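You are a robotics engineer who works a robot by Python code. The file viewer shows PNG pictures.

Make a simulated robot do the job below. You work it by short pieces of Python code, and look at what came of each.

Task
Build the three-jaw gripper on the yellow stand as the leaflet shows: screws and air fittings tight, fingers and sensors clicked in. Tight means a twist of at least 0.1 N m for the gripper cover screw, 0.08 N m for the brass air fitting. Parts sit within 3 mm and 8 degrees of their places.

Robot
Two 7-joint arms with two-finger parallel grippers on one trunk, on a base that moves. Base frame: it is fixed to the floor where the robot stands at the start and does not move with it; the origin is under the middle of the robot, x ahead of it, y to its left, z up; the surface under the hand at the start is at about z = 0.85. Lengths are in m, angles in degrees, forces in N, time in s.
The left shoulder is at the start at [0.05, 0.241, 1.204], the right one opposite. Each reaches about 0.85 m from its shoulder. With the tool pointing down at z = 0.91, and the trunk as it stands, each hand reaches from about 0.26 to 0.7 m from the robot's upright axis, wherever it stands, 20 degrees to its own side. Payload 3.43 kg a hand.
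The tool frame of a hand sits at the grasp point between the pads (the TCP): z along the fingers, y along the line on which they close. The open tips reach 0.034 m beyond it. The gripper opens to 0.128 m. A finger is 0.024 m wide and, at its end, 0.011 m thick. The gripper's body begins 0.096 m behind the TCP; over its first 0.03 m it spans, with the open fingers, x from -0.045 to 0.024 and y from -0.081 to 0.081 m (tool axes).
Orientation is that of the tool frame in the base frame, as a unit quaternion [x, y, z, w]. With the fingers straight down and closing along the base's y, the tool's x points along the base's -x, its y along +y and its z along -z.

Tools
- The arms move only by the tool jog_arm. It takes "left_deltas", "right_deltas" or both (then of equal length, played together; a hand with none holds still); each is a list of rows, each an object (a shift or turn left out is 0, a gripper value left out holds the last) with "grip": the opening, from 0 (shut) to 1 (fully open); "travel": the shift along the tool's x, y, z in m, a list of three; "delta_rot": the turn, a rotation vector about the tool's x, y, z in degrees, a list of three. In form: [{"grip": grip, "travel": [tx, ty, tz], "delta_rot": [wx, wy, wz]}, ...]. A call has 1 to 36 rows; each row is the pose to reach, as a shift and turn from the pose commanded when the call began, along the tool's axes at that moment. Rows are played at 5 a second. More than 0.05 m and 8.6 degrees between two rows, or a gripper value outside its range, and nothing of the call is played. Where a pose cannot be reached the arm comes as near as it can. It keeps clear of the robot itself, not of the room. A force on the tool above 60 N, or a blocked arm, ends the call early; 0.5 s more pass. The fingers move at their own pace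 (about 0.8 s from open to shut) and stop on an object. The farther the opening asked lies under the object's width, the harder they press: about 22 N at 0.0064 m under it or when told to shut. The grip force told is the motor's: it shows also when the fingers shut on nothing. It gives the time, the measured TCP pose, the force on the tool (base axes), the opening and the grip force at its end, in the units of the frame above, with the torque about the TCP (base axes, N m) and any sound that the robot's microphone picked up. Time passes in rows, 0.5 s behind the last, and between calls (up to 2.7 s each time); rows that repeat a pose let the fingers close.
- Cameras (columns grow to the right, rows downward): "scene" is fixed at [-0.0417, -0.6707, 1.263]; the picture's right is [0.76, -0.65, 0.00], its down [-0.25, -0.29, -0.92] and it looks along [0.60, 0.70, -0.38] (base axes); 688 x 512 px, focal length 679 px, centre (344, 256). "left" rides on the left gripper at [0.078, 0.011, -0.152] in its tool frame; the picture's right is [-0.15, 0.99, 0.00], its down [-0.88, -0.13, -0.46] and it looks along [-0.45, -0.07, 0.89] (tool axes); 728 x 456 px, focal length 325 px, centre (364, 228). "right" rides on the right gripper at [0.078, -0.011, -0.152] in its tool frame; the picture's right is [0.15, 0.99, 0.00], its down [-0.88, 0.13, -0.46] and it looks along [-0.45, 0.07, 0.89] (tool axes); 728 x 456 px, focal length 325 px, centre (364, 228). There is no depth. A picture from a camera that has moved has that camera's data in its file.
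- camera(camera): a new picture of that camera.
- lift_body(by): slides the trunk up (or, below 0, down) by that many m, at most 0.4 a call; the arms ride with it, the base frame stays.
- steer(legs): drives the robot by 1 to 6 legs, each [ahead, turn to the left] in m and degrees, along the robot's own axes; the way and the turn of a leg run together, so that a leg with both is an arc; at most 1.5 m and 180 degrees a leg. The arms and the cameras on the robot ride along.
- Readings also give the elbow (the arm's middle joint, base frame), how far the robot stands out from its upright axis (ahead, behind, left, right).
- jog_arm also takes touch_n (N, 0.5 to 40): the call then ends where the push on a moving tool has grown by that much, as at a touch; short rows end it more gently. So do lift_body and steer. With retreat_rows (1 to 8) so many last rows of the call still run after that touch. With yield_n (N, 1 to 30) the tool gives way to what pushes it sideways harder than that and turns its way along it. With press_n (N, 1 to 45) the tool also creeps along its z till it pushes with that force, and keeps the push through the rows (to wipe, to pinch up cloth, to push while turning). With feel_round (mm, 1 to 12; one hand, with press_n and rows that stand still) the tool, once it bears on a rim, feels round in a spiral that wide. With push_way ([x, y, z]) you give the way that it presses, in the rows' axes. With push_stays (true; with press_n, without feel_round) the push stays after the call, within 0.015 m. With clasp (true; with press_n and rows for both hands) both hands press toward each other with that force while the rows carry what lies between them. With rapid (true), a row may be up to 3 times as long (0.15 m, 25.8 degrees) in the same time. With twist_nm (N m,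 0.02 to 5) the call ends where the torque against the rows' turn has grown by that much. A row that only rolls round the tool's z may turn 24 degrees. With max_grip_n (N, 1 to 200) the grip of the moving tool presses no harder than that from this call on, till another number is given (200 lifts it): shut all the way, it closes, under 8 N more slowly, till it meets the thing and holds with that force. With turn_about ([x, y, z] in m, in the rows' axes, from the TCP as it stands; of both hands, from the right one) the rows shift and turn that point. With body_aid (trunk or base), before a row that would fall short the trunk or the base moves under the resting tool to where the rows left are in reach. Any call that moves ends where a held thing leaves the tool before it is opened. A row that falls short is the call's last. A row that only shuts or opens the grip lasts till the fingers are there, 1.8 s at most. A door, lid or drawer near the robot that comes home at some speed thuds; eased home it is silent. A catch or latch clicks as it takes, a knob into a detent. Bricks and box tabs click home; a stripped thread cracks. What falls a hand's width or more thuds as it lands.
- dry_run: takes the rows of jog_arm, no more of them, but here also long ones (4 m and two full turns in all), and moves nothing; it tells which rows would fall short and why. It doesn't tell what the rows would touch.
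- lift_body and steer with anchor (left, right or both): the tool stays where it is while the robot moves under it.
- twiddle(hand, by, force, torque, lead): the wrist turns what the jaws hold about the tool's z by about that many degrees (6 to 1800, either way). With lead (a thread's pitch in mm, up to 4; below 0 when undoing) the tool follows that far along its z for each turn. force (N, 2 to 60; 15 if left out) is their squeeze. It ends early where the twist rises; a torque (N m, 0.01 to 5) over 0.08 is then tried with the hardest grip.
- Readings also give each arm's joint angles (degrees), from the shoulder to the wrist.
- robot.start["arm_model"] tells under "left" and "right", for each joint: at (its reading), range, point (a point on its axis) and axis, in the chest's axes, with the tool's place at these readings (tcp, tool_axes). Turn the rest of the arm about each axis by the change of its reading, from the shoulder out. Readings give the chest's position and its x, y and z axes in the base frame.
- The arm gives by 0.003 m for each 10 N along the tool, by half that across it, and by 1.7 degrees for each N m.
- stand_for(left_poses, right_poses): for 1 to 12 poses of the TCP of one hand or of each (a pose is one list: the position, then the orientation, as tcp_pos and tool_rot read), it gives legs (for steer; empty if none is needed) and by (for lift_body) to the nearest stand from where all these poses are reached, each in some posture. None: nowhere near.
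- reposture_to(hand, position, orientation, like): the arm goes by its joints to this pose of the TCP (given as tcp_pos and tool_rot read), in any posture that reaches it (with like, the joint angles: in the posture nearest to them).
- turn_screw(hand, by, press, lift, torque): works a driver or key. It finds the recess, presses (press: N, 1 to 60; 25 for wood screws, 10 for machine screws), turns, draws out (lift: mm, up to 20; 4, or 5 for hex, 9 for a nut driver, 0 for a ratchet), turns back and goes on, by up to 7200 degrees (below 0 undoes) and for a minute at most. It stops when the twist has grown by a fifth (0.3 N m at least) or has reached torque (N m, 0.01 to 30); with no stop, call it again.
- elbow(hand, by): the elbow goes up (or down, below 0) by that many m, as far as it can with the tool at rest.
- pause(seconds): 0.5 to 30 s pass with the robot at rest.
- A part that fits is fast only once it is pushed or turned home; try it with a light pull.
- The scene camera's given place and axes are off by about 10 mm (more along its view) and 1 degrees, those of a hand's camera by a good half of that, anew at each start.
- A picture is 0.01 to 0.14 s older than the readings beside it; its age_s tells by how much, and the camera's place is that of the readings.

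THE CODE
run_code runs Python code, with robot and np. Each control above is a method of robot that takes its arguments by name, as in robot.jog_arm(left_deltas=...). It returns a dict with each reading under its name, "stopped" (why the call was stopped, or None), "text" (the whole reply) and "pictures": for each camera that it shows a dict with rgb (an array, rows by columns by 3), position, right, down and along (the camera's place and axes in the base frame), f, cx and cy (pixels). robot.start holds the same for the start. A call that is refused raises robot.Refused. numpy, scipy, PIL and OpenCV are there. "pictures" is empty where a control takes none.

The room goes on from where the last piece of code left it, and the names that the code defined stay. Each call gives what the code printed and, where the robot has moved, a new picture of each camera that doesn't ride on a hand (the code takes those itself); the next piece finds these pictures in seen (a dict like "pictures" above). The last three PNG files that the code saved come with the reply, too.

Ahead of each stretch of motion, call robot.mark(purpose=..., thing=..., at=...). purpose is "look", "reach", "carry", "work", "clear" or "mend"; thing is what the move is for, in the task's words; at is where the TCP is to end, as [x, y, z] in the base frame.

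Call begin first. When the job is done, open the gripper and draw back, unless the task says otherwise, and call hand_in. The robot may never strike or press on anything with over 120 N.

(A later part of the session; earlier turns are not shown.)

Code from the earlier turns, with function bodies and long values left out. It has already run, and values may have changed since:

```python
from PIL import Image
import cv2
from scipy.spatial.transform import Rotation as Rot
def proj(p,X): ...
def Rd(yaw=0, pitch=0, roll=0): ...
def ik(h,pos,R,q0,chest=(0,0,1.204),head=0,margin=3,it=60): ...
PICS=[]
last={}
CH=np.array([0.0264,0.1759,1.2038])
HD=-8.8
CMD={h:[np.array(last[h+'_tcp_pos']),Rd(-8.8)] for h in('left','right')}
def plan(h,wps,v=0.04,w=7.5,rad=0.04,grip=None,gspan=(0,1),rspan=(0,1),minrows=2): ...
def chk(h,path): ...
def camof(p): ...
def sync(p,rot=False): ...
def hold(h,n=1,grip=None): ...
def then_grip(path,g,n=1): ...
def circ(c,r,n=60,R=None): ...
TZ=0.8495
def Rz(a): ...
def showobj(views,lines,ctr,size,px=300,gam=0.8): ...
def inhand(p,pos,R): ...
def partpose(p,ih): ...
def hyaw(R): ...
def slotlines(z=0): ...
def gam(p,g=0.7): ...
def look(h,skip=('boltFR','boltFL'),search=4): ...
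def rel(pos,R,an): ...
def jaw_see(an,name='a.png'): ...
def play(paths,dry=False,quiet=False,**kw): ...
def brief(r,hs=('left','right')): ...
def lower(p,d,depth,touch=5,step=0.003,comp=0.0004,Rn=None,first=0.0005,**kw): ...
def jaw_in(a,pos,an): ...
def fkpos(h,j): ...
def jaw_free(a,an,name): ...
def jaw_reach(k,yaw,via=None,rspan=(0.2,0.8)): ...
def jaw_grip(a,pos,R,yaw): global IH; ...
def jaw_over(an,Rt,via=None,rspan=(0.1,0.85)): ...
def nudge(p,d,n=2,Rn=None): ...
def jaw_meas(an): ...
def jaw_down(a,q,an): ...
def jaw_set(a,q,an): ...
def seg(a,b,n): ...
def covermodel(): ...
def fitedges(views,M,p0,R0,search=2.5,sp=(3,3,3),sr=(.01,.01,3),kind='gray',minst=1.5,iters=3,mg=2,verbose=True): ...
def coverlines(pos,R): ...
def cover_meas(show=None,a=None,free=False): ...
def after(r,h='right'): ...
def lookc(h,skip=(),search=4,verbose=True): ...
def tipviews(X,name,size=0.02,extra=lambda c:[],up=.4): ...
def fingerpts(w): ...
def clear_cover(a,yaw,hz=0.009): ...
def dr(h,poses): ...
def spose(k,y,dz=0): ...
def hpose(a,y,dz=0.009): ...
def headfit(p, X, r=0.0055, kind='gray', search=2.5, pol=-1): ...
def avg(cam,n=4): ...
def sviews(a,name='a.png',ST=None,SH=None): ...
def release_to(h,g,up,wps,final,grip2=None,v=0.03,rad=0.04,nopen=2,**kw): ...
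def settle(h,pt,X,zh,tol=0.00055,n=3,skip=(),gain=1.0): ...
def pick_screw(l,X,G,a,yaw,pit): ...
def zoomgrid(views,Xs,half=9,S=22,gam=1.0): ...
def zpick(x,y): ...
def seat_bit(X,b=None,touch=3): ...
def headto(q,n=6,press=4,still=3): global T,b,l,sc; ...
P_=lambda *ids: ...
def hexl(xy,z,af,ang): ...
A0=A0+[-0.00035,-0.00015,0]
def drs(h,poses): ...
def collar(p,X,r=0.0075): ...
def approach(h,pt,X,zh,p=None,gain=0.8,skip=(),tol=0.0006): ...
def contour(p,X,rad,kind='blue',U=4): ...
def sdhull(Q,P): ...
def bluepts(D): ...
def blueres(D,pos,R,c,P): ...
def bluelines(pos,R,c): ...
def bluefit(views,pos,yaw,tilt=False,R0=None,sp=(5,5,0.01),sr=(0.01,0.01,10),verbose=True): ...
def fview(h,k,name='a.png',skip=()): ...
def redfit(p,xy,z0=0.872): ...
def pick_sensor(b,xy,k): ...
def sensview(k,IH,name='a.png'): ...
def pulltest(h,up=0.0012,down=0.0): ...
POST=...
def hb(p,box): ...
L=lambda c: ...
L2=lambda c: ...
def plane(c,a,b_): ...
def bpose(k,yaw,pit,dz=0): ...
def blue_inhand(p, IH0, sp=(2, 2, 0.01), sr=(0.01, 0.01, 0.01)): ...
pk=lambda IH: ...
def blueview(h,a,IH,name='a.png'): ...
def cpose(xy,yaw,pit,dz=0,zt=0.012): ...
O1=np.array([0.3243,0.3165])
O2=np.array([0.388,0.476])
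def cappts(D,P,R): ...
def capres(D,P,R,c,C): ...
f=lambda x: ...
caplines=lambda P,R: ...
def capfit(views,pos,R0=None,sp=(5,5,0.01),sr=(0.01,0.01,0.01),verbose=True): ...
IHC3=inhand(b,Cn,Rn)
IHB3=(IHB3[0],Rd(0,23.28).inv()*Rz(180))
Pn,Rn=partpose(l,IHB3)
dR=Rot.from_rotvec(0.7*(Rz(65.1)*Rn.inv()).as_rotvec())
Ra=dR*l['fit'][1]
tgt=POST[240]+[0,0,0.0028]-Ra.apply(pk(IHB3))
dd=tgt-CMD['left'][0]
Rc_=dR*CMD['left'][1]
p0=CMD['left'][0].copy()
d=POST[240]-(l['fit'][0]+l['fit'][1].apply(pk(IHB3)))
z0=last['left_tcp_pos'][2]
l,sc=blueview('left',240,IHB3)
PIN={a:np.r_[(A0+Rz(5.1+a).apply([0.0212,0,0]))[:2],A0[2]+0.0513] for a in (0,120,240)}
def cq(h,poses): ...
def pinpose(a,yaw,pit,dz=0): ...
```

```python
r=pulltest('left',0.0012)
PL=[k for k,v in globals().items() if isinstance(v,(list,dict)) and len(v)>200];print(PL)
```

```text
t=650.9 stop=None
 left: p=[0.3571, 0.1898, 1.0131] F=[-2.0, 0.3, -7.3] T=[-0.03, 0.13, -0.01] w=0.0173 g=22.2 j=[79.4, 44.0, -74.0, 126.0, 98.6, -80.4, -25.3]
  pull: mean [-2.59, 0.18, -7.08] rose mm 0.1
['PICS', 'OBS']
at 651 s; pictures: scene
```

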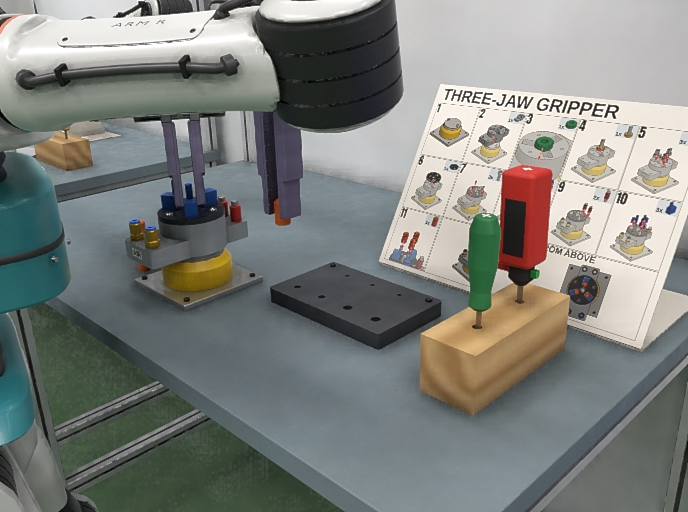

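```python
X2=np.r_[O2,TZ+.014];good=[]
for p in PICS:
    if p['cam']!='left':continue
    try:c=camof(p)
    except Exception as e: continue
    z=(X2-c['position'])@c['along']
    if z<0.05:continue
    uv=proj(c,X2)
    if 30<uv[0]<700 and 20<uv[1]<430: good.append((p['id'],round(float(z),2),np.round(uv)))
print(good)
ids=[g[0] for g in good];sel=[ids[i] for i in np.unique(np.linspace(0,len(ids)-1,4).astype(int))]
ims=[]
for i in sel:
    p=PICS[i];im=p['rgb'].copy();uv=proj(camof(p),X2);cv2.circle(im,(int(uv[0]),int(uv[1])),25,(255,0,255),1);cv2.putText(im,str(i),(5,20),0,.6,(255,255,0));ims.append(im)
while len(ims)<4:ims.append(ims[-1])
Image.fromarray(np.vstack([np.hstack(ims[:2]),np.hstack(ims[2:])])).save('a.png')
```

```text
[(1, 0.44, array([467., 178.])), (6, 0.41, array([368., 134.])), (12, 0.27, array([698., 184.])), (19, 0.29, array([669., 172.])), (20, 0.29, array([676., 173.])), (21, 0.29, array([676., 173.])), (22, 0.29, array([442.,  51.])), (32, 0.29, array([664., 132.])), (33, 0.29, array([671., 133.])), (34, 0.29, array([666., 135.])), (35, 0.29, array([669., 134.])), (36, 0.28, array([685., 135.])), (37, 0.28, array([682., 140.])), (56, 0.32, array([649., 164.])), (57, 0.3, array([661., 167.])), (58, 0.29, array([674., 173.])), (59, 0.29, array([676., 173.])), (60, 0.29, array([676., 174.])), (61, 0.29, array([676., 174.])), (62, 0.25, array([519., 143.])), (70, 0.25, array([519., 143.])), (73, 0.25, array([519., 143.])), (76, 0.25, array([519., 144.])), (79, 0.25, array([519., 144.])), (82, 0.25, array([519., 143.])), (85, 0.25, array([519., 143.])), (88, 0.25, array([519., 144.])), (91, 0.25, array([519., 143.])), (94, 0.25, array([519., 143.])), (97, 0.25, array([519., 144.])), (100, 0.25, array([519., 143.])), (103, 0.25, array([520., 143.])),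 (109, 0.33, array([645., 181.])), (115, 0.33, array([646., 180.])), (116, 0.33, array([646., 180.])), (117, 0.33, array([646., 180.])), (118, 0.33, array([645., 181.])), (119, 0.31, array([658., 177.])), (120, 0.31, array([659., 176.])), (121, 0.31, array([659., 176.])), (122, 0.31, array([658., 177.])), (126, 0.3, array([668., 181.])), (127, 0.3, array([668., 180.])), (128, 0.3, array([668., 180.])), (129, 0.3, array([668., 181.])), (202, 0.25, array([524., 141.])), (207, 0.25, array([526., 140.])), (208, 0.25, array([526., 140.])), (209, 0.25, array([526., 140.])), (210, 0.25, array([524., 141.])), (219, 0.25, array([524., 141.])), (222, 0.25, array([524., 141.])), (225, 0.25, array([524., 141.])), (228, 0.25, array([523., 141.])), (233, 0.25, array([523., 141.])), (234, 0.25, array([523., 141.])), (235, 0.25, array([523., 141.])), (236, 0.25, array([524., 141.])), (242, 0.25, array([524., 141.])), (247, 0.25, array([524., 141.])), (250, 0.25, array([524., 141.])), (255, 0.25, array([523., 141.])), (256, 0.25, array([523., 141.])), (257, 0.25, array([523., 141.])), (258, 0.25, array([524., 141.])), (267, 0.25, array([524., 141.])), (270, 0.25, array([524., 141.])), (275, 0.25, array([523., 141.])), (276, 0.25, array([523., 141.])), (277, 0.25, array([523., 141.])), (278, 0.25, array([523., 141.])), (279, 0.25, array([523., 141.])), (280, 0.25, array([524., 141.])), (283, 0.25, array([524., 141.])), (286, 0.25, array([524., 141.])), (295, 0.25, array([523., 141.])), (296, 0.25, array([523., 141.])), (297, 0.25, array([523., 141.])), (298, 0.25, array([523., 141.])), (299, 0.25, array([523., 141.])), (300, 0.25, array([523., 141.])), (301, 0.25, array([523., 141.])), (302, 0.25, array([524., 141.])), (305, 0.25, array([524., 141.])), (308, 0.25, array([523., 141.])), (311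, 0.25, array([523., 141.])), (314, 0.25, array([523., 141.])), (317, 0.25, array([524., 141.])), (351, 0.2, array([543., 128.])), (353, 0.17, array([562., 139.])), (420, 0.29, array([420., 115.])), (421, 0.29, array([420., 115.])), (422, 0.29, array([420., 115.])), (423, 0.29, array([420., 115.])), (424, 0.29, array([420., 115.]))]
at 651 s; pictures: a.png
```

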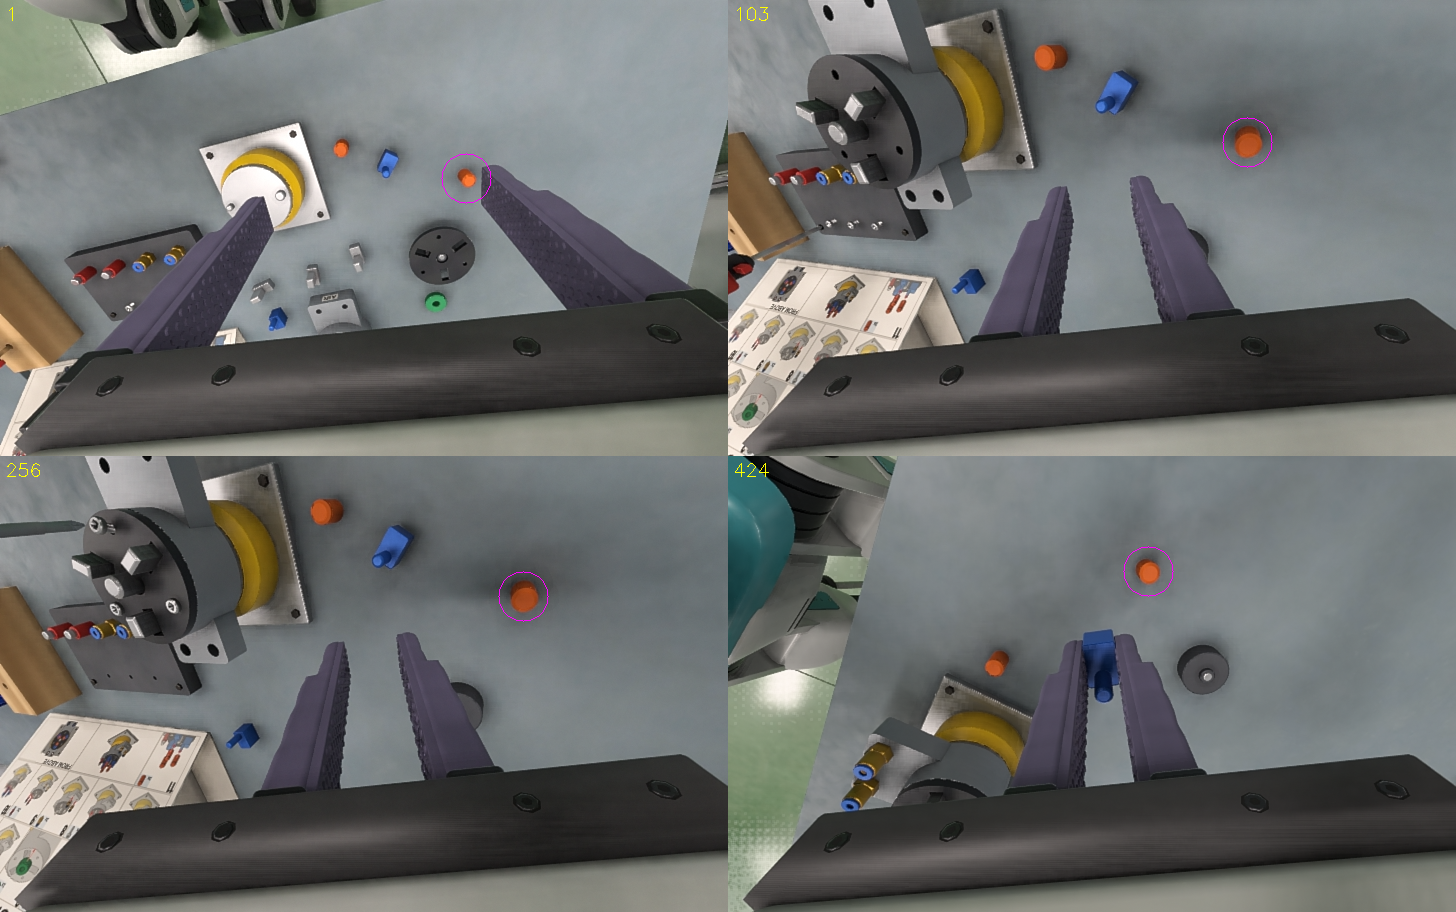

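```python
C2,_=capfit([PICS[424]],np.r_[O2,TZ]);capfit([PICS[103]],C2);capfit([PICS[353]],C2)
for a in PIN: PIN[a]=np.r_[(POST[a]-Rz(5.1+a).apply([0.0081,0,0]))[:2],A0[2]+0.0513]
l=lookc('left');b=lookc('right');sync(l);sync(b);CMD['left'][0][2]+=0.002
robot.mark(purpose='clear',thing='let go of third blue finger, go to the far orange cap; first cap over its pin',at=list(cpose(C2,-115,0,0.035)[0]))
pl=release_to('left',0.026/0.128,[0.003,0.014,0.034,0.058],[[0.36,0.205,1.092],[0.385,0.43,1.05]],cpose(C2,-115,0,0.035),grip2=0.033/0.128,v=0.035,rad=0.06,rspan=(0.1,0.9))
Rr=Rd(5.1,0);tr=PIN[0]+[0,0,0.012]-Rr.apply(IHC3[0])
pr=plan('right',[[0.375,0.08,1.095],tr+[0,-0.01,0.025],(tr,Rr)],v=0.026,rad=0.04)
pr=hold('right',11)+pr
print(len(pl),len(pr));chk('left',pl);chk('right',pr)
print([round(float(np.linalg.norm(a[0][:2]-c[0][:2])),2) for a,c in zip(pl+[pl[-1]]*10,pr)])
r=play({'left':pl,'right':pr})
l=lookc('left');b=lookc('right');sc=avg('scene',3)
Cn,Rn=partpose(b,IHC3);print('cap - pin',(Cn-PIN[0])*1000,np.degrees(Rn.as_rotvec()))
C2n,_=capfit([l],C2)
pinlines=lambda a:[circ(PIN[a]-[0,0,z],0.0049) for z in(0,0.0207)]
L=lambda c:caplines(Cn,Rn)[::2]+pinlines(0)+pinlines(120)+pinlines(240)
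Image.fromarray(np.vstack([showobj([b,sc],f,PIN[0]+[-.01,0,.005],0.042,px=640) for f in(L,lambda c:[])])).save('a.png')
```

```text
cap [0.3878 0.4755 0.8495] [ 0. -0.  0.] n 67 med 0.12
  cap [0.3874 0.4759 0.8495] [0. 0. 0.] n 86 med 0.14
  cap [0.3881 0.4766 0.8495] [ 0.  0. -0.] n 147 med 0.22
   left 471 [0.3568 0.1911 1.0129] vs cmd [ 0.7  0.5 -2.3] {'boltNL': 0.0, 'trR': 0.1}
   right 472 [ 0.351  -0.058   1.0595] vs cmd [ 1.   2.  -0.5] {'boltNR': 0.1, 'boltFR': 0.1}
20 25
ik worst mm 0.1 min [  69.   42.  -77.  123.   84. -100.  -61.] max [ 87.  87. -65. 133. 113. -81. -23.] end [ 69.  87. -77. 132.  84. -85. -61.]
ik worst mm 0.0 min [  93.   -2.  -81.   92.   99. -104.   63.] max [101.  48. -75. 123. 104. -99.  81.] end [ 99.  -2. -81.  92.  99. -99.  81.]
[0.25, 0.25, 0.25, 0.25, 0.25, 0.25, 0.25, 0.27, 0.3, 0.33, 0.36, 0.39, 0.41, 0.42, 0.42, 0.42, 0.4, 0.39, 0.37, 0.35, 0.32, 0.3, 0.28, 0.27, 0.27]
t=657.1 stop=None
 left: p=[0.3881, 0.4758, 0.9335] F=[0.6, 0.5, 0.4] T=[0.01, 0.01, 0.0] w=0.0337 g=0.1 j=[68.3, 87.0, -76.9, 132.2, 82.3, -84.0, -60.6]
 right: p=[0.3842, 0.2067, 1.0651] F=[0.1, 0.3, -0.5] T=[0.01, -0.01, 0.01] w=0.0167 g=22.0 j=[100.6, -1.8, -83.5, 91.4, 101.1, -96.1, 80.3]
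   left 473 [0.389  0.4751 0.9333] vs cmd [ 1.2 -0.4  2.8] {}
   right 474 [0.3848 0.2057 1.0663] vs cmd [ 0.3 -1.4 -1.6] {'boltNR': 0.1, 'boltNL': 0.3, 'boltFL': 0.2, 'or1': 0.2, 'trR': 0.0}
cap - pin [ 0.0443 -1.6211 10.4084] [-0.0112 -0.0662  0.0187]
  cap [0.3873 0.4747 0.8495] [ 0. -0. -0.] n 92 med 0.23
at 657 s; pictures: scene, a.png
```

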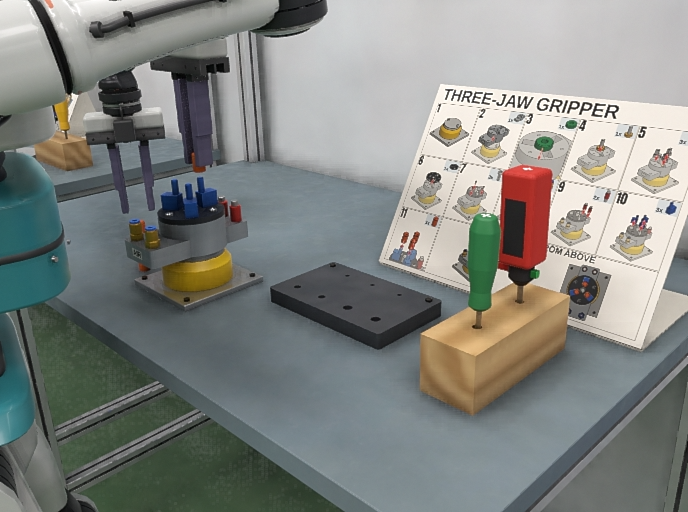

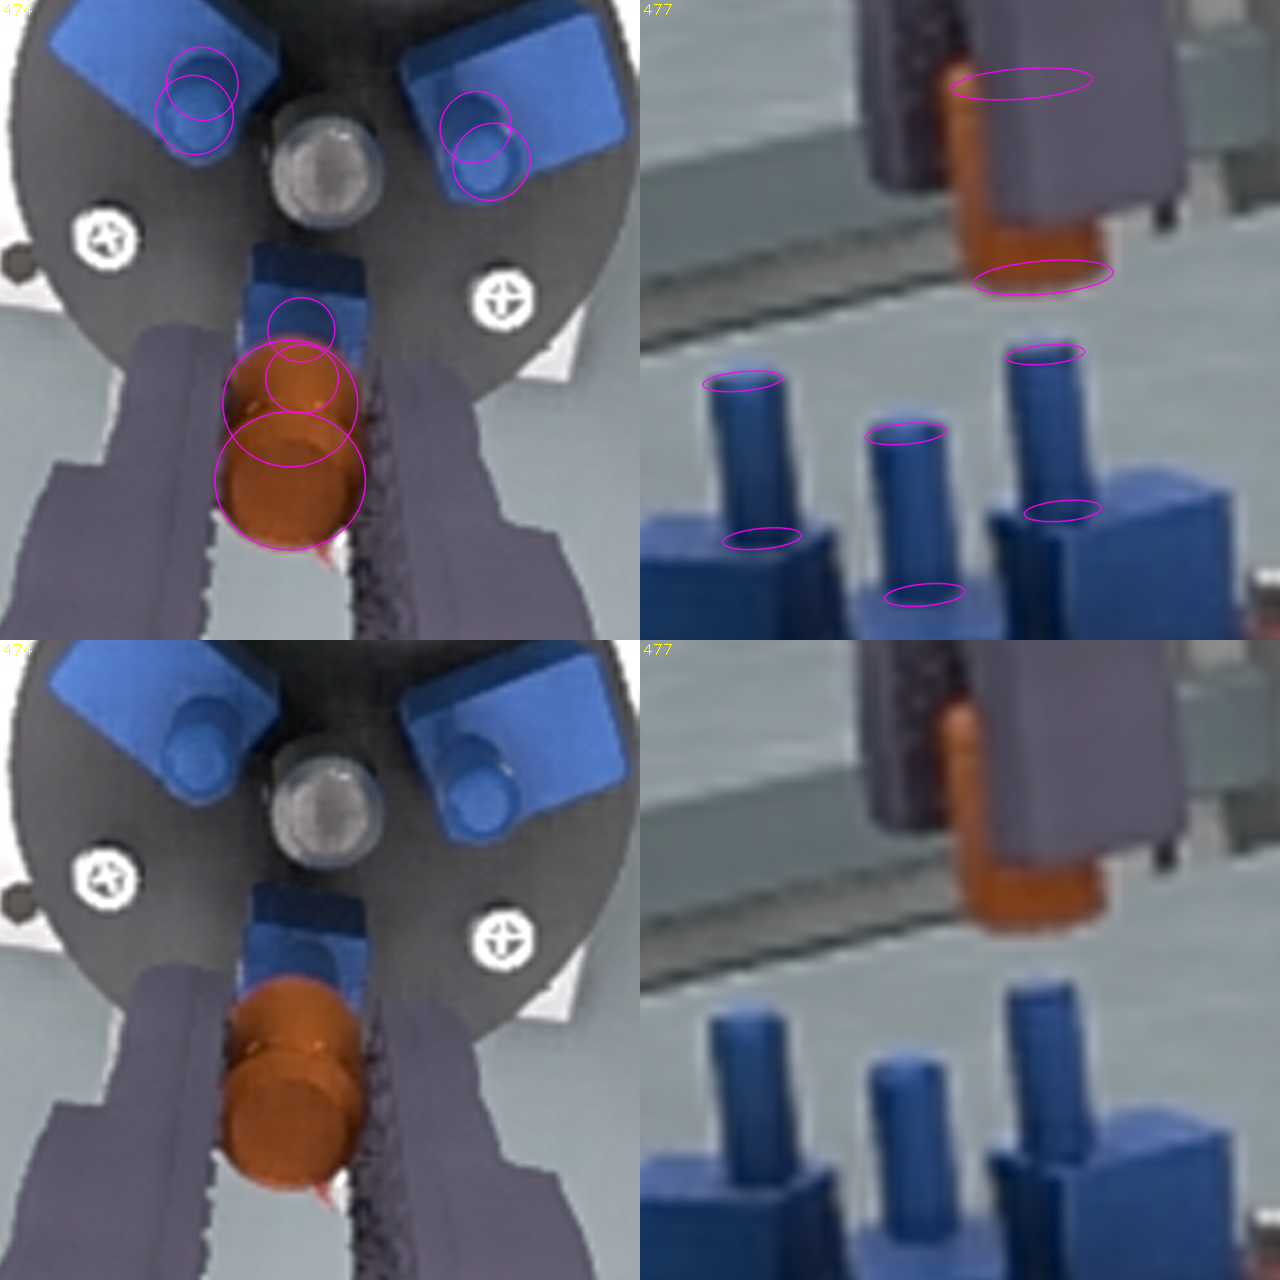

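```python
Cf,Rf=capfit([b],Cn,Rn,sp=(2,2,.01));print((Cf-Cn)*1000)
IHC3=inhand(b,(Cf+Cn)/2,Rn)
PIN[0]+=[-0.0003,0,0];PIN[120]+=[0.0004,-0.0006,0];PIN[240]+=[0.001,0.0002,0]
robot.mark(purpose='carry',thing='first orange cap onto the far pin; left hand grips the far cap',at=list(PIN[0]+[0,0,0.048]))
sync(l);sync(b)
pl=then_grip(plan('left',[cpose(C2n,-115,0,0.018)[0],cpose(C2n,-115,0,0.0005)],v=0.008)+[(*cpose(C2n,-115,0,0.0005),None)],0.0,2)
Cn,Rn=partpose(b,IHC3);dd=PIN[0]+[0,0,0.0035]-Cn;dd[:2]*=0.8
pr=plan('right',[CMD['right'][0]+dd],v=0.003,minrows=3)
r=play({'left':pl,'right':pr})
l=lookc('left');Cl,Rl=capfit([l],C2n);IHC2=inhand(l,Cl,Rl);print(IHC2[0],np.degrees((l['fit'][1]*Rd(-115,0).inv()).as_rotvec()))
def capview(h,a,IH):
    p=lookc(h);sc=avg('scene',3);Cn,Rn=partpose(p,IH);print('cap - pin',np.round((Cn-PIN[a])*1000,2),np.round(np.degrees(Rn.as_rotvec())[:2],2))
    L=lambda c:caplines(Cn,Rn)[::2]+pinlines(0)+pinlines(120)+pinlines(240)
    Image.fromarray(np.vstack([showobj([p,sc],f,(PIN[a]*2+np.r_[A0[:2],PIN[a][2]])/3+[0,0,.002],0.04,px=640) for f in(L,lambda c:[])])).save('a.png');return p,PIN[a]-Cn
b,d=capview('right',0,IHC3)
Image.fromarray(showobj([l],lambda c:caplines(Cl,Rl),Cl+[0,0,.014],0.03,px=500)).save('b.png')
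```

```text
cap [0.3847 0.2062 1.0211] [-0.  -0.1  0. ] n 57 med 0.21
[-0.0259  0.5284 -0.    ]
t=659.5 stop=None
 left: p=[0.3891, 0.473, 0.8965] F=[0.5, 0.8, 1.0] T=[0.03, 0.0, 0.01] w=0.0171 g=22.0 j=[63.9, 85.4, -80.0, 130.6, 76.8, -78.9, -59.8]
 right: p=[0.3834, 0.2083, 1.0598] F=[0.2, -0.4, 0.3] T=[0.0, -0.02, 0.03] w=0.0167 g=22.0 j=[100.0, -2.1, -84.1, 91.6, 100.5, -95.5, 80.6]
   left 478 [0.3895 0.474  0.8964] vs cmd [ 2.2 -0.7  0.4] {}
  cap [0.3893 0.474  0.8495] [ 0.  0. -0.] n 66 med 0.27
[-0.0007 -0.0008  0.0469] [ 0.4155 -1.0842  0.0692]
   right 479 [0.384  0.208  1.0596] vs cmd [-0.6  1.2  0.2] {'boltNR': 0.1, 'boltNL': 0.3, 'boltFL': 0.7, 'or1': 0.3, 'trR': 0.1}
cap - pin [-0.54  0.94  3.73] [ 0.03 -0.02]
at 660 s; pictures: scene, a.png, b.png
```

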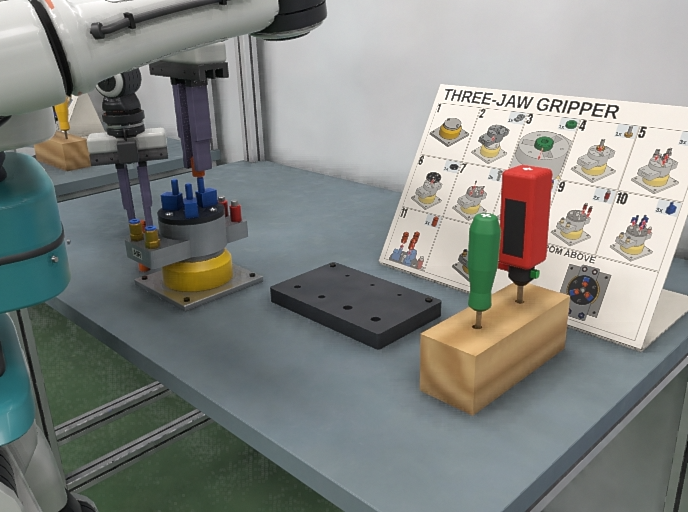

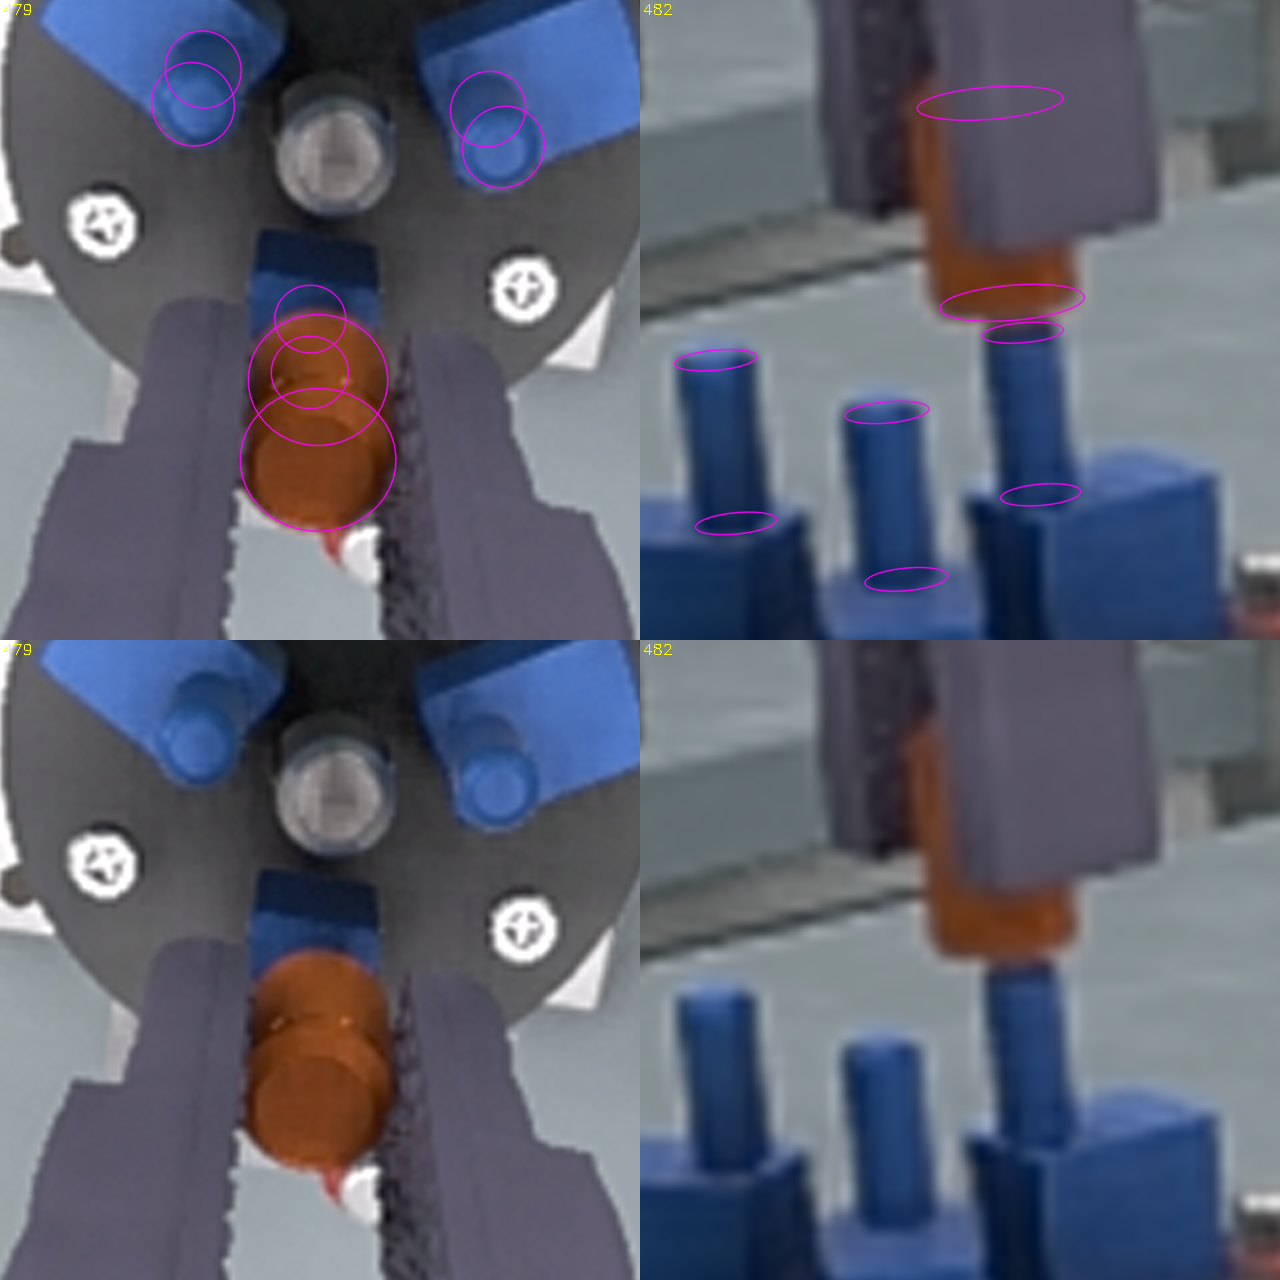

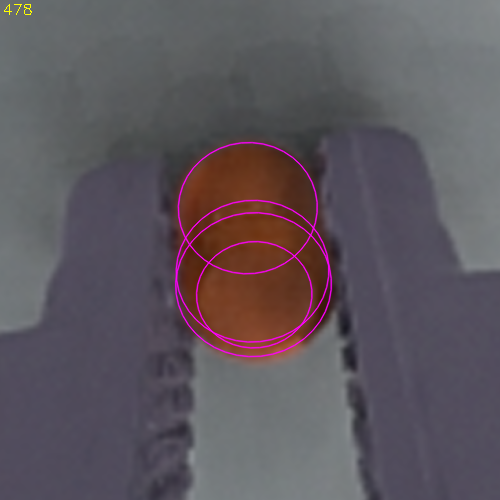

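```python
IHC3=(IHC3[0]+b['fit'][1].inv().apply([-0.0005,0,0]),IHC3[1])
Cn,Rn=partpose(b,IHC3);d=PIN[0]-Cn
nudge(b,np.array([d[0]*0.9,d[1]*0.75,-0.0008]),n=2)
b,d=capview('right',0,IHC3)
```

```text
nudge mm [ 0.93 -0.7  -0.8 ]
   right 483 [0.3853 0.2082 1.0585] vs cmd [ 0.4  1.  -0.3] {'boltNR': 0.1, 'boltNL': 0.3, 'or1': 0.2, 'trR': 0.0}
cap - pin [0.31 1.19 2.67] [0.   0.01]
at 660 s; pictures: scene, a.png
```

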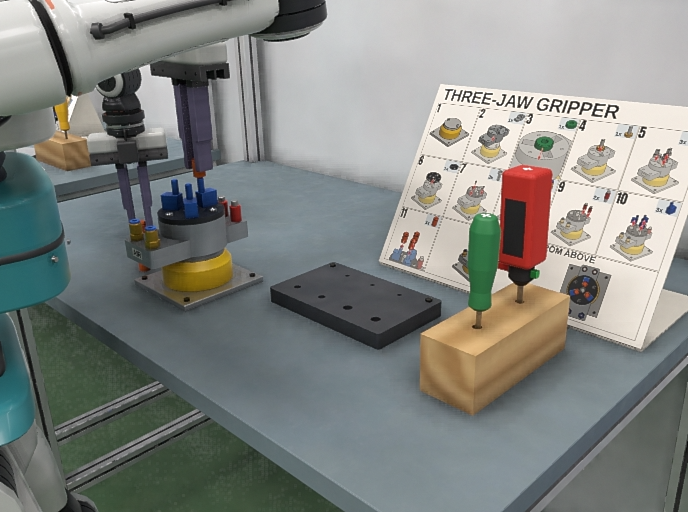

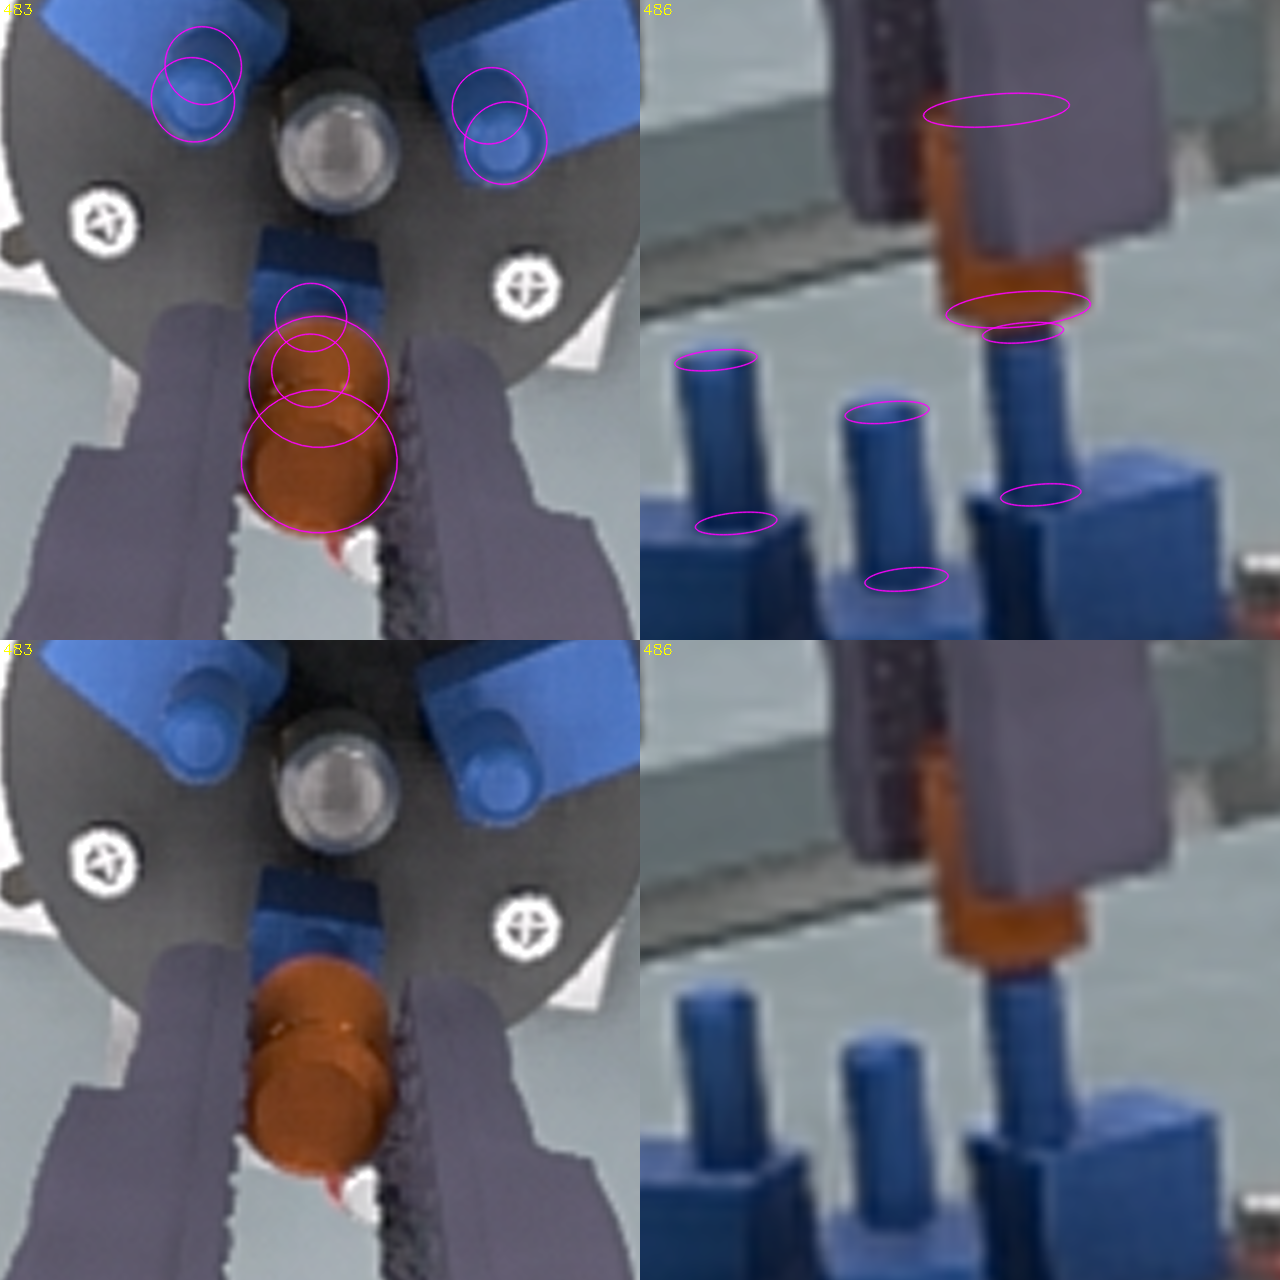

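```python
robot.mark(purpose='work',thing='push first orange cap onto its pin',at=[0.385,0.2072,1.035])
z0=last['right_tcp_pos'][2]
r=lower(b,np.array([-0.0001,-0.0009]),-d[2]+0.023,touch=5,step=0.002,comp=0,first=0.0005)
print('depth mm',(z0-last['right_tcp_pos'][2]+d[2])*1000)
b,d2=capview('right',0,IHC3)
```

```text
shift mm [-0.1 -0.9  0. ]
t=661.6 stop=stopped in row 5 (right hand): the force on the tool changed by as much as was asked; the commanded pose now lies on the row's line, as far along as the tool got
 right: p=[0.3838, 0.2075, 1.0541] F=[-0.4, 0.2, -0.3] T=[0.0, -0.04, 0.0] w=0.0167 g=22.2 j=[99.4, -1.9, -84.4, 91.8, 100.0, -95.2, 80.5]
depth mm 0.13122430143397423
   right 487 [0.3848 0.2068 1.0542] vs cmd [-0.4 -0.5  0.1] {'boltNR': 0.1, 'boltNL': 0.4, 'boltFL': 0.9, 'or1': 0.3, 'trR': 0.1}
cap - pin [-0.15 -0.28 -1.64] [-0.03 -0.06]
at 662 s; pictures: scene, a.png
```

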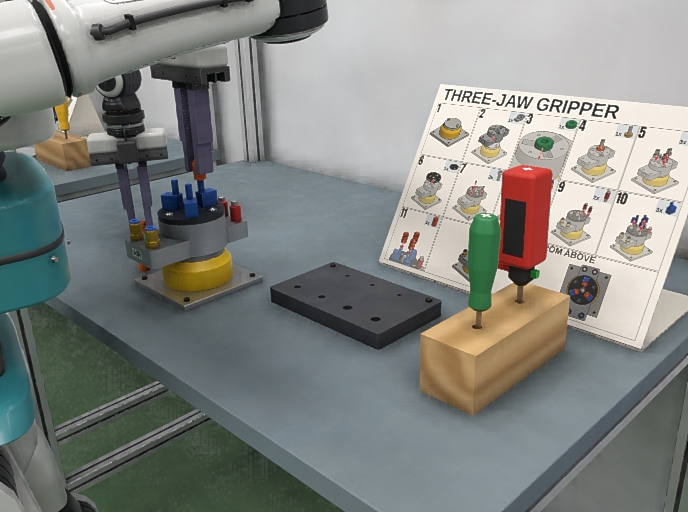

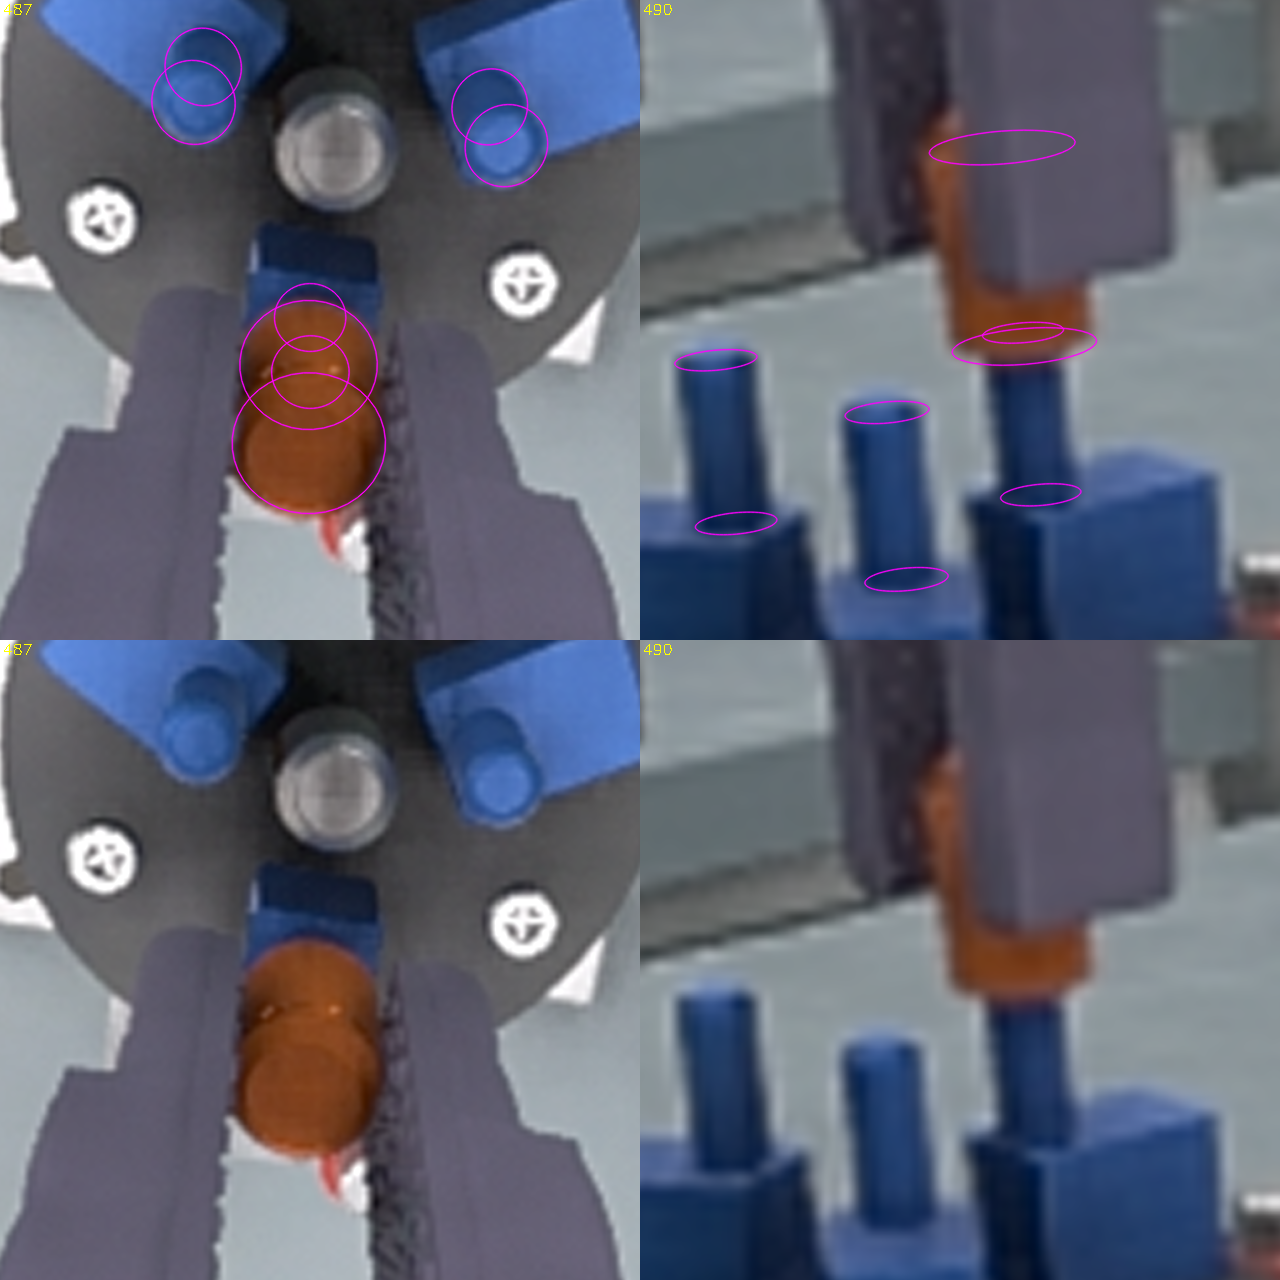

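```python
z0=b['fit'][0][2]
r=lower(b,np.array([0.0003,0.0003]),0.0215,touch=9,step=0.0015,comp=0,first=0.0005)
b,d2=capview('right',0,IHC3)
print('went mm',(z0-b['fit'][0][2])*1000)
```

```text
shift mm [0.3 0.3 0. ]
t=664.9 stop=None
 right: p=[0.3833, 0.2061, 1.0359] F=[0.9, 0.1, 4.6] T=[-0.05, -0.04, 0.01] w=0.0167 g=21.9 j=[97.5, -1.7, -86.1, 92.8, 98.0, -93.5, 81.0]
   right 491 [0.3844 0.2067 1.0354] vs cmd [-0.7 -0.4  2.7] {'boltNR': 0.1, 'boltNL': 0.0, 'or1': 0.1, 'trR': 0.1}
cap - pin [ -0.55  -0.32 -20.49] [ 0.06 -0.08]
went mm 18.84975774960762
at 665 s; pictures: scene, a.png
```

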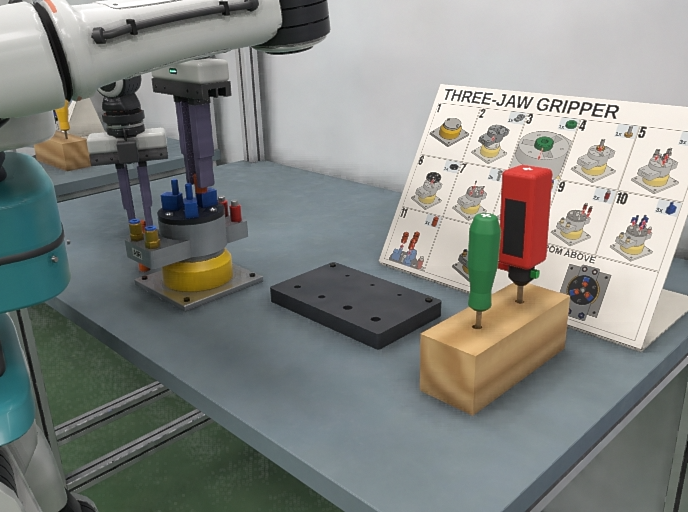

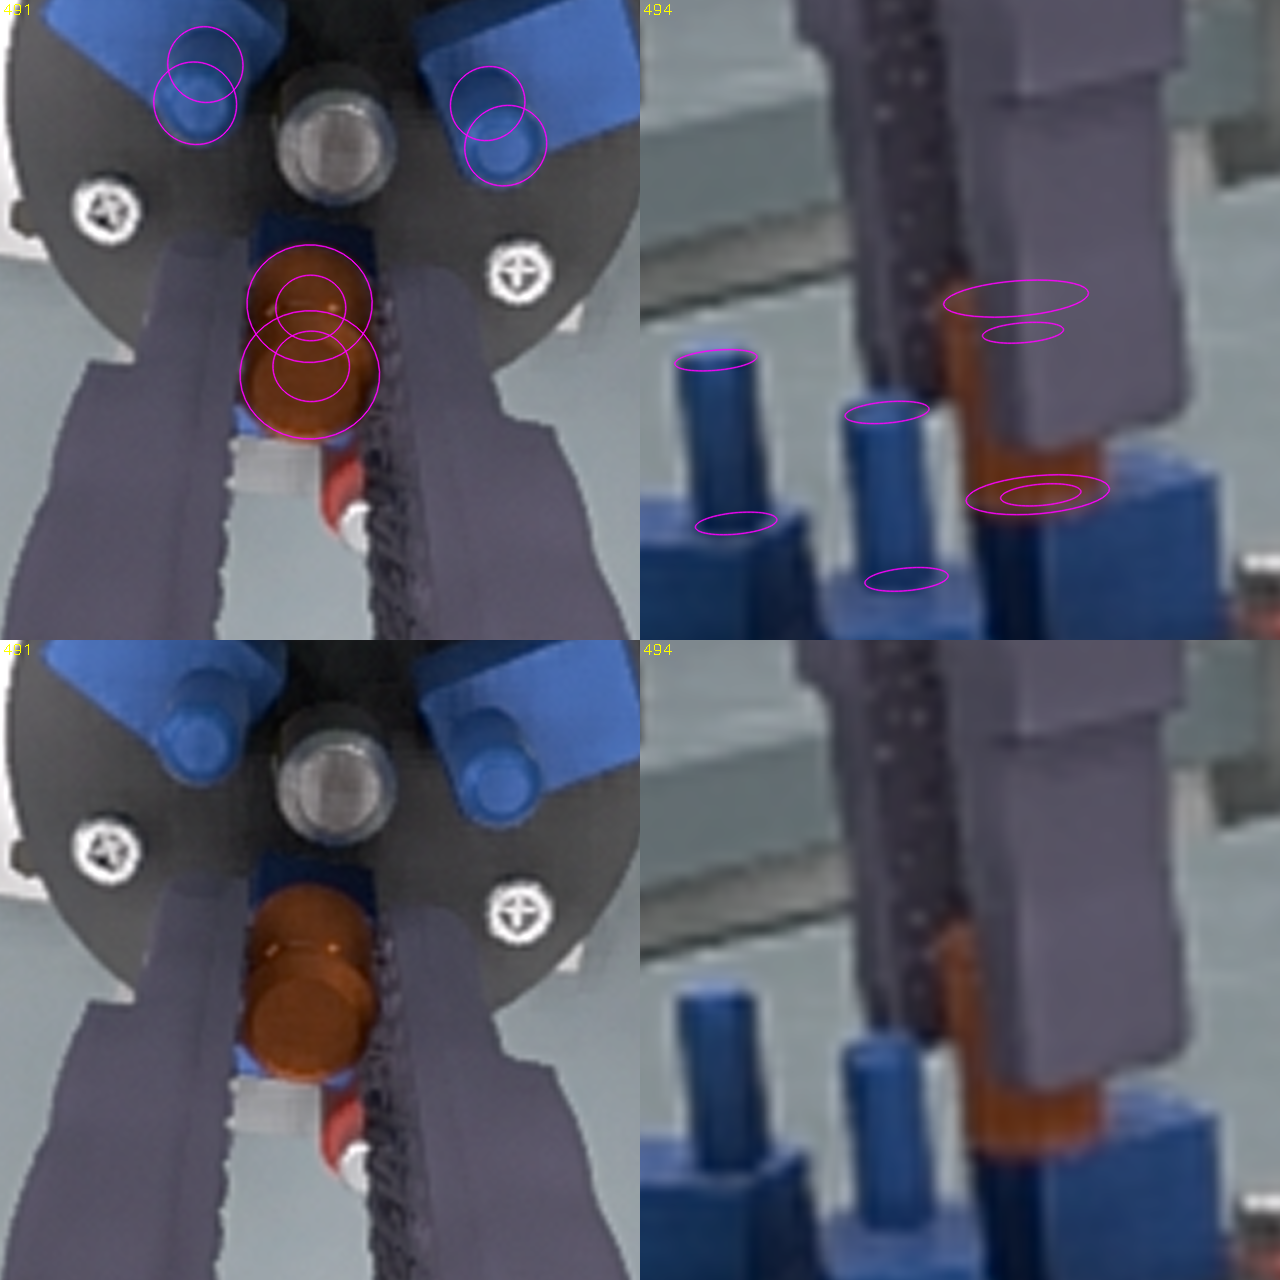

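```python
robot.mark(purpose='work',thing='press first orange cap home and pull lightly',at=[0.3845,0.2067,1.035])
p0=CMD['right'][0].copy();Rr=CMD['right'][1]
r=play({'right':[(p0-[0,0,z],Rr,None) for z in(0.0008,0.0016,0.0018,0.0018,0.0018)]});print(r.get('right_mean force'))
b=lookc('right');print((partpose(b,IHC3)[0]-PIN[0])*1000)
F=r['right_mean force'][2];up=F*0.0003+0.0012
r=pulltest('right',up)
b,d2=capview('right',0,IHC3)
```

```text
t=665.9 stop=None
 right: p=[0.3833, 0.2063, 1.0358] F=[1.2, 0.0, 6.3] T=[-0.07, -0.01, -0.02] w=0.0164 g=22.0 j=[97.5, -1.8, -86.1, 92.8, 98.0, -93.5, 81.0]
[-0.09, 0.06, 6.65]
   right 495 [0.3842 0.2075 1.0363] vs cmd [-0.9  0.4  5.4] {'boltNR': 0.4, 'boltNL': 0.0, 'or1': 0.3, 'trR': 0.2}
[ -0.6689   0.3123 -19.5357]
t=667.0 stop=None
 right: p=[0.3834, 0.2063, 1.0359] F=[0.3, -0.4, 2.7] T=[0.01, -0.04, 0.01] w=0.0164 g=22.1 j=[97.5, -1.8, -86.1, 92.7, 98.0, -93.6, 80.9]
  pull: mean [0.18, 0.12, 2.39] rose mm 0.1
   right 496 [0.3842 0.2075 1.0364] vs cmd [-0.9  0.4  2.2] {'boltNR': 0.4, 'boltNL': 0.0, 'or1': 0.4, 'trR': 0.2}
cap - pin [ -0.71   0.33 -19.52] [-0.14 -0.17]
at 667 s; pictures: scene, a.png
```

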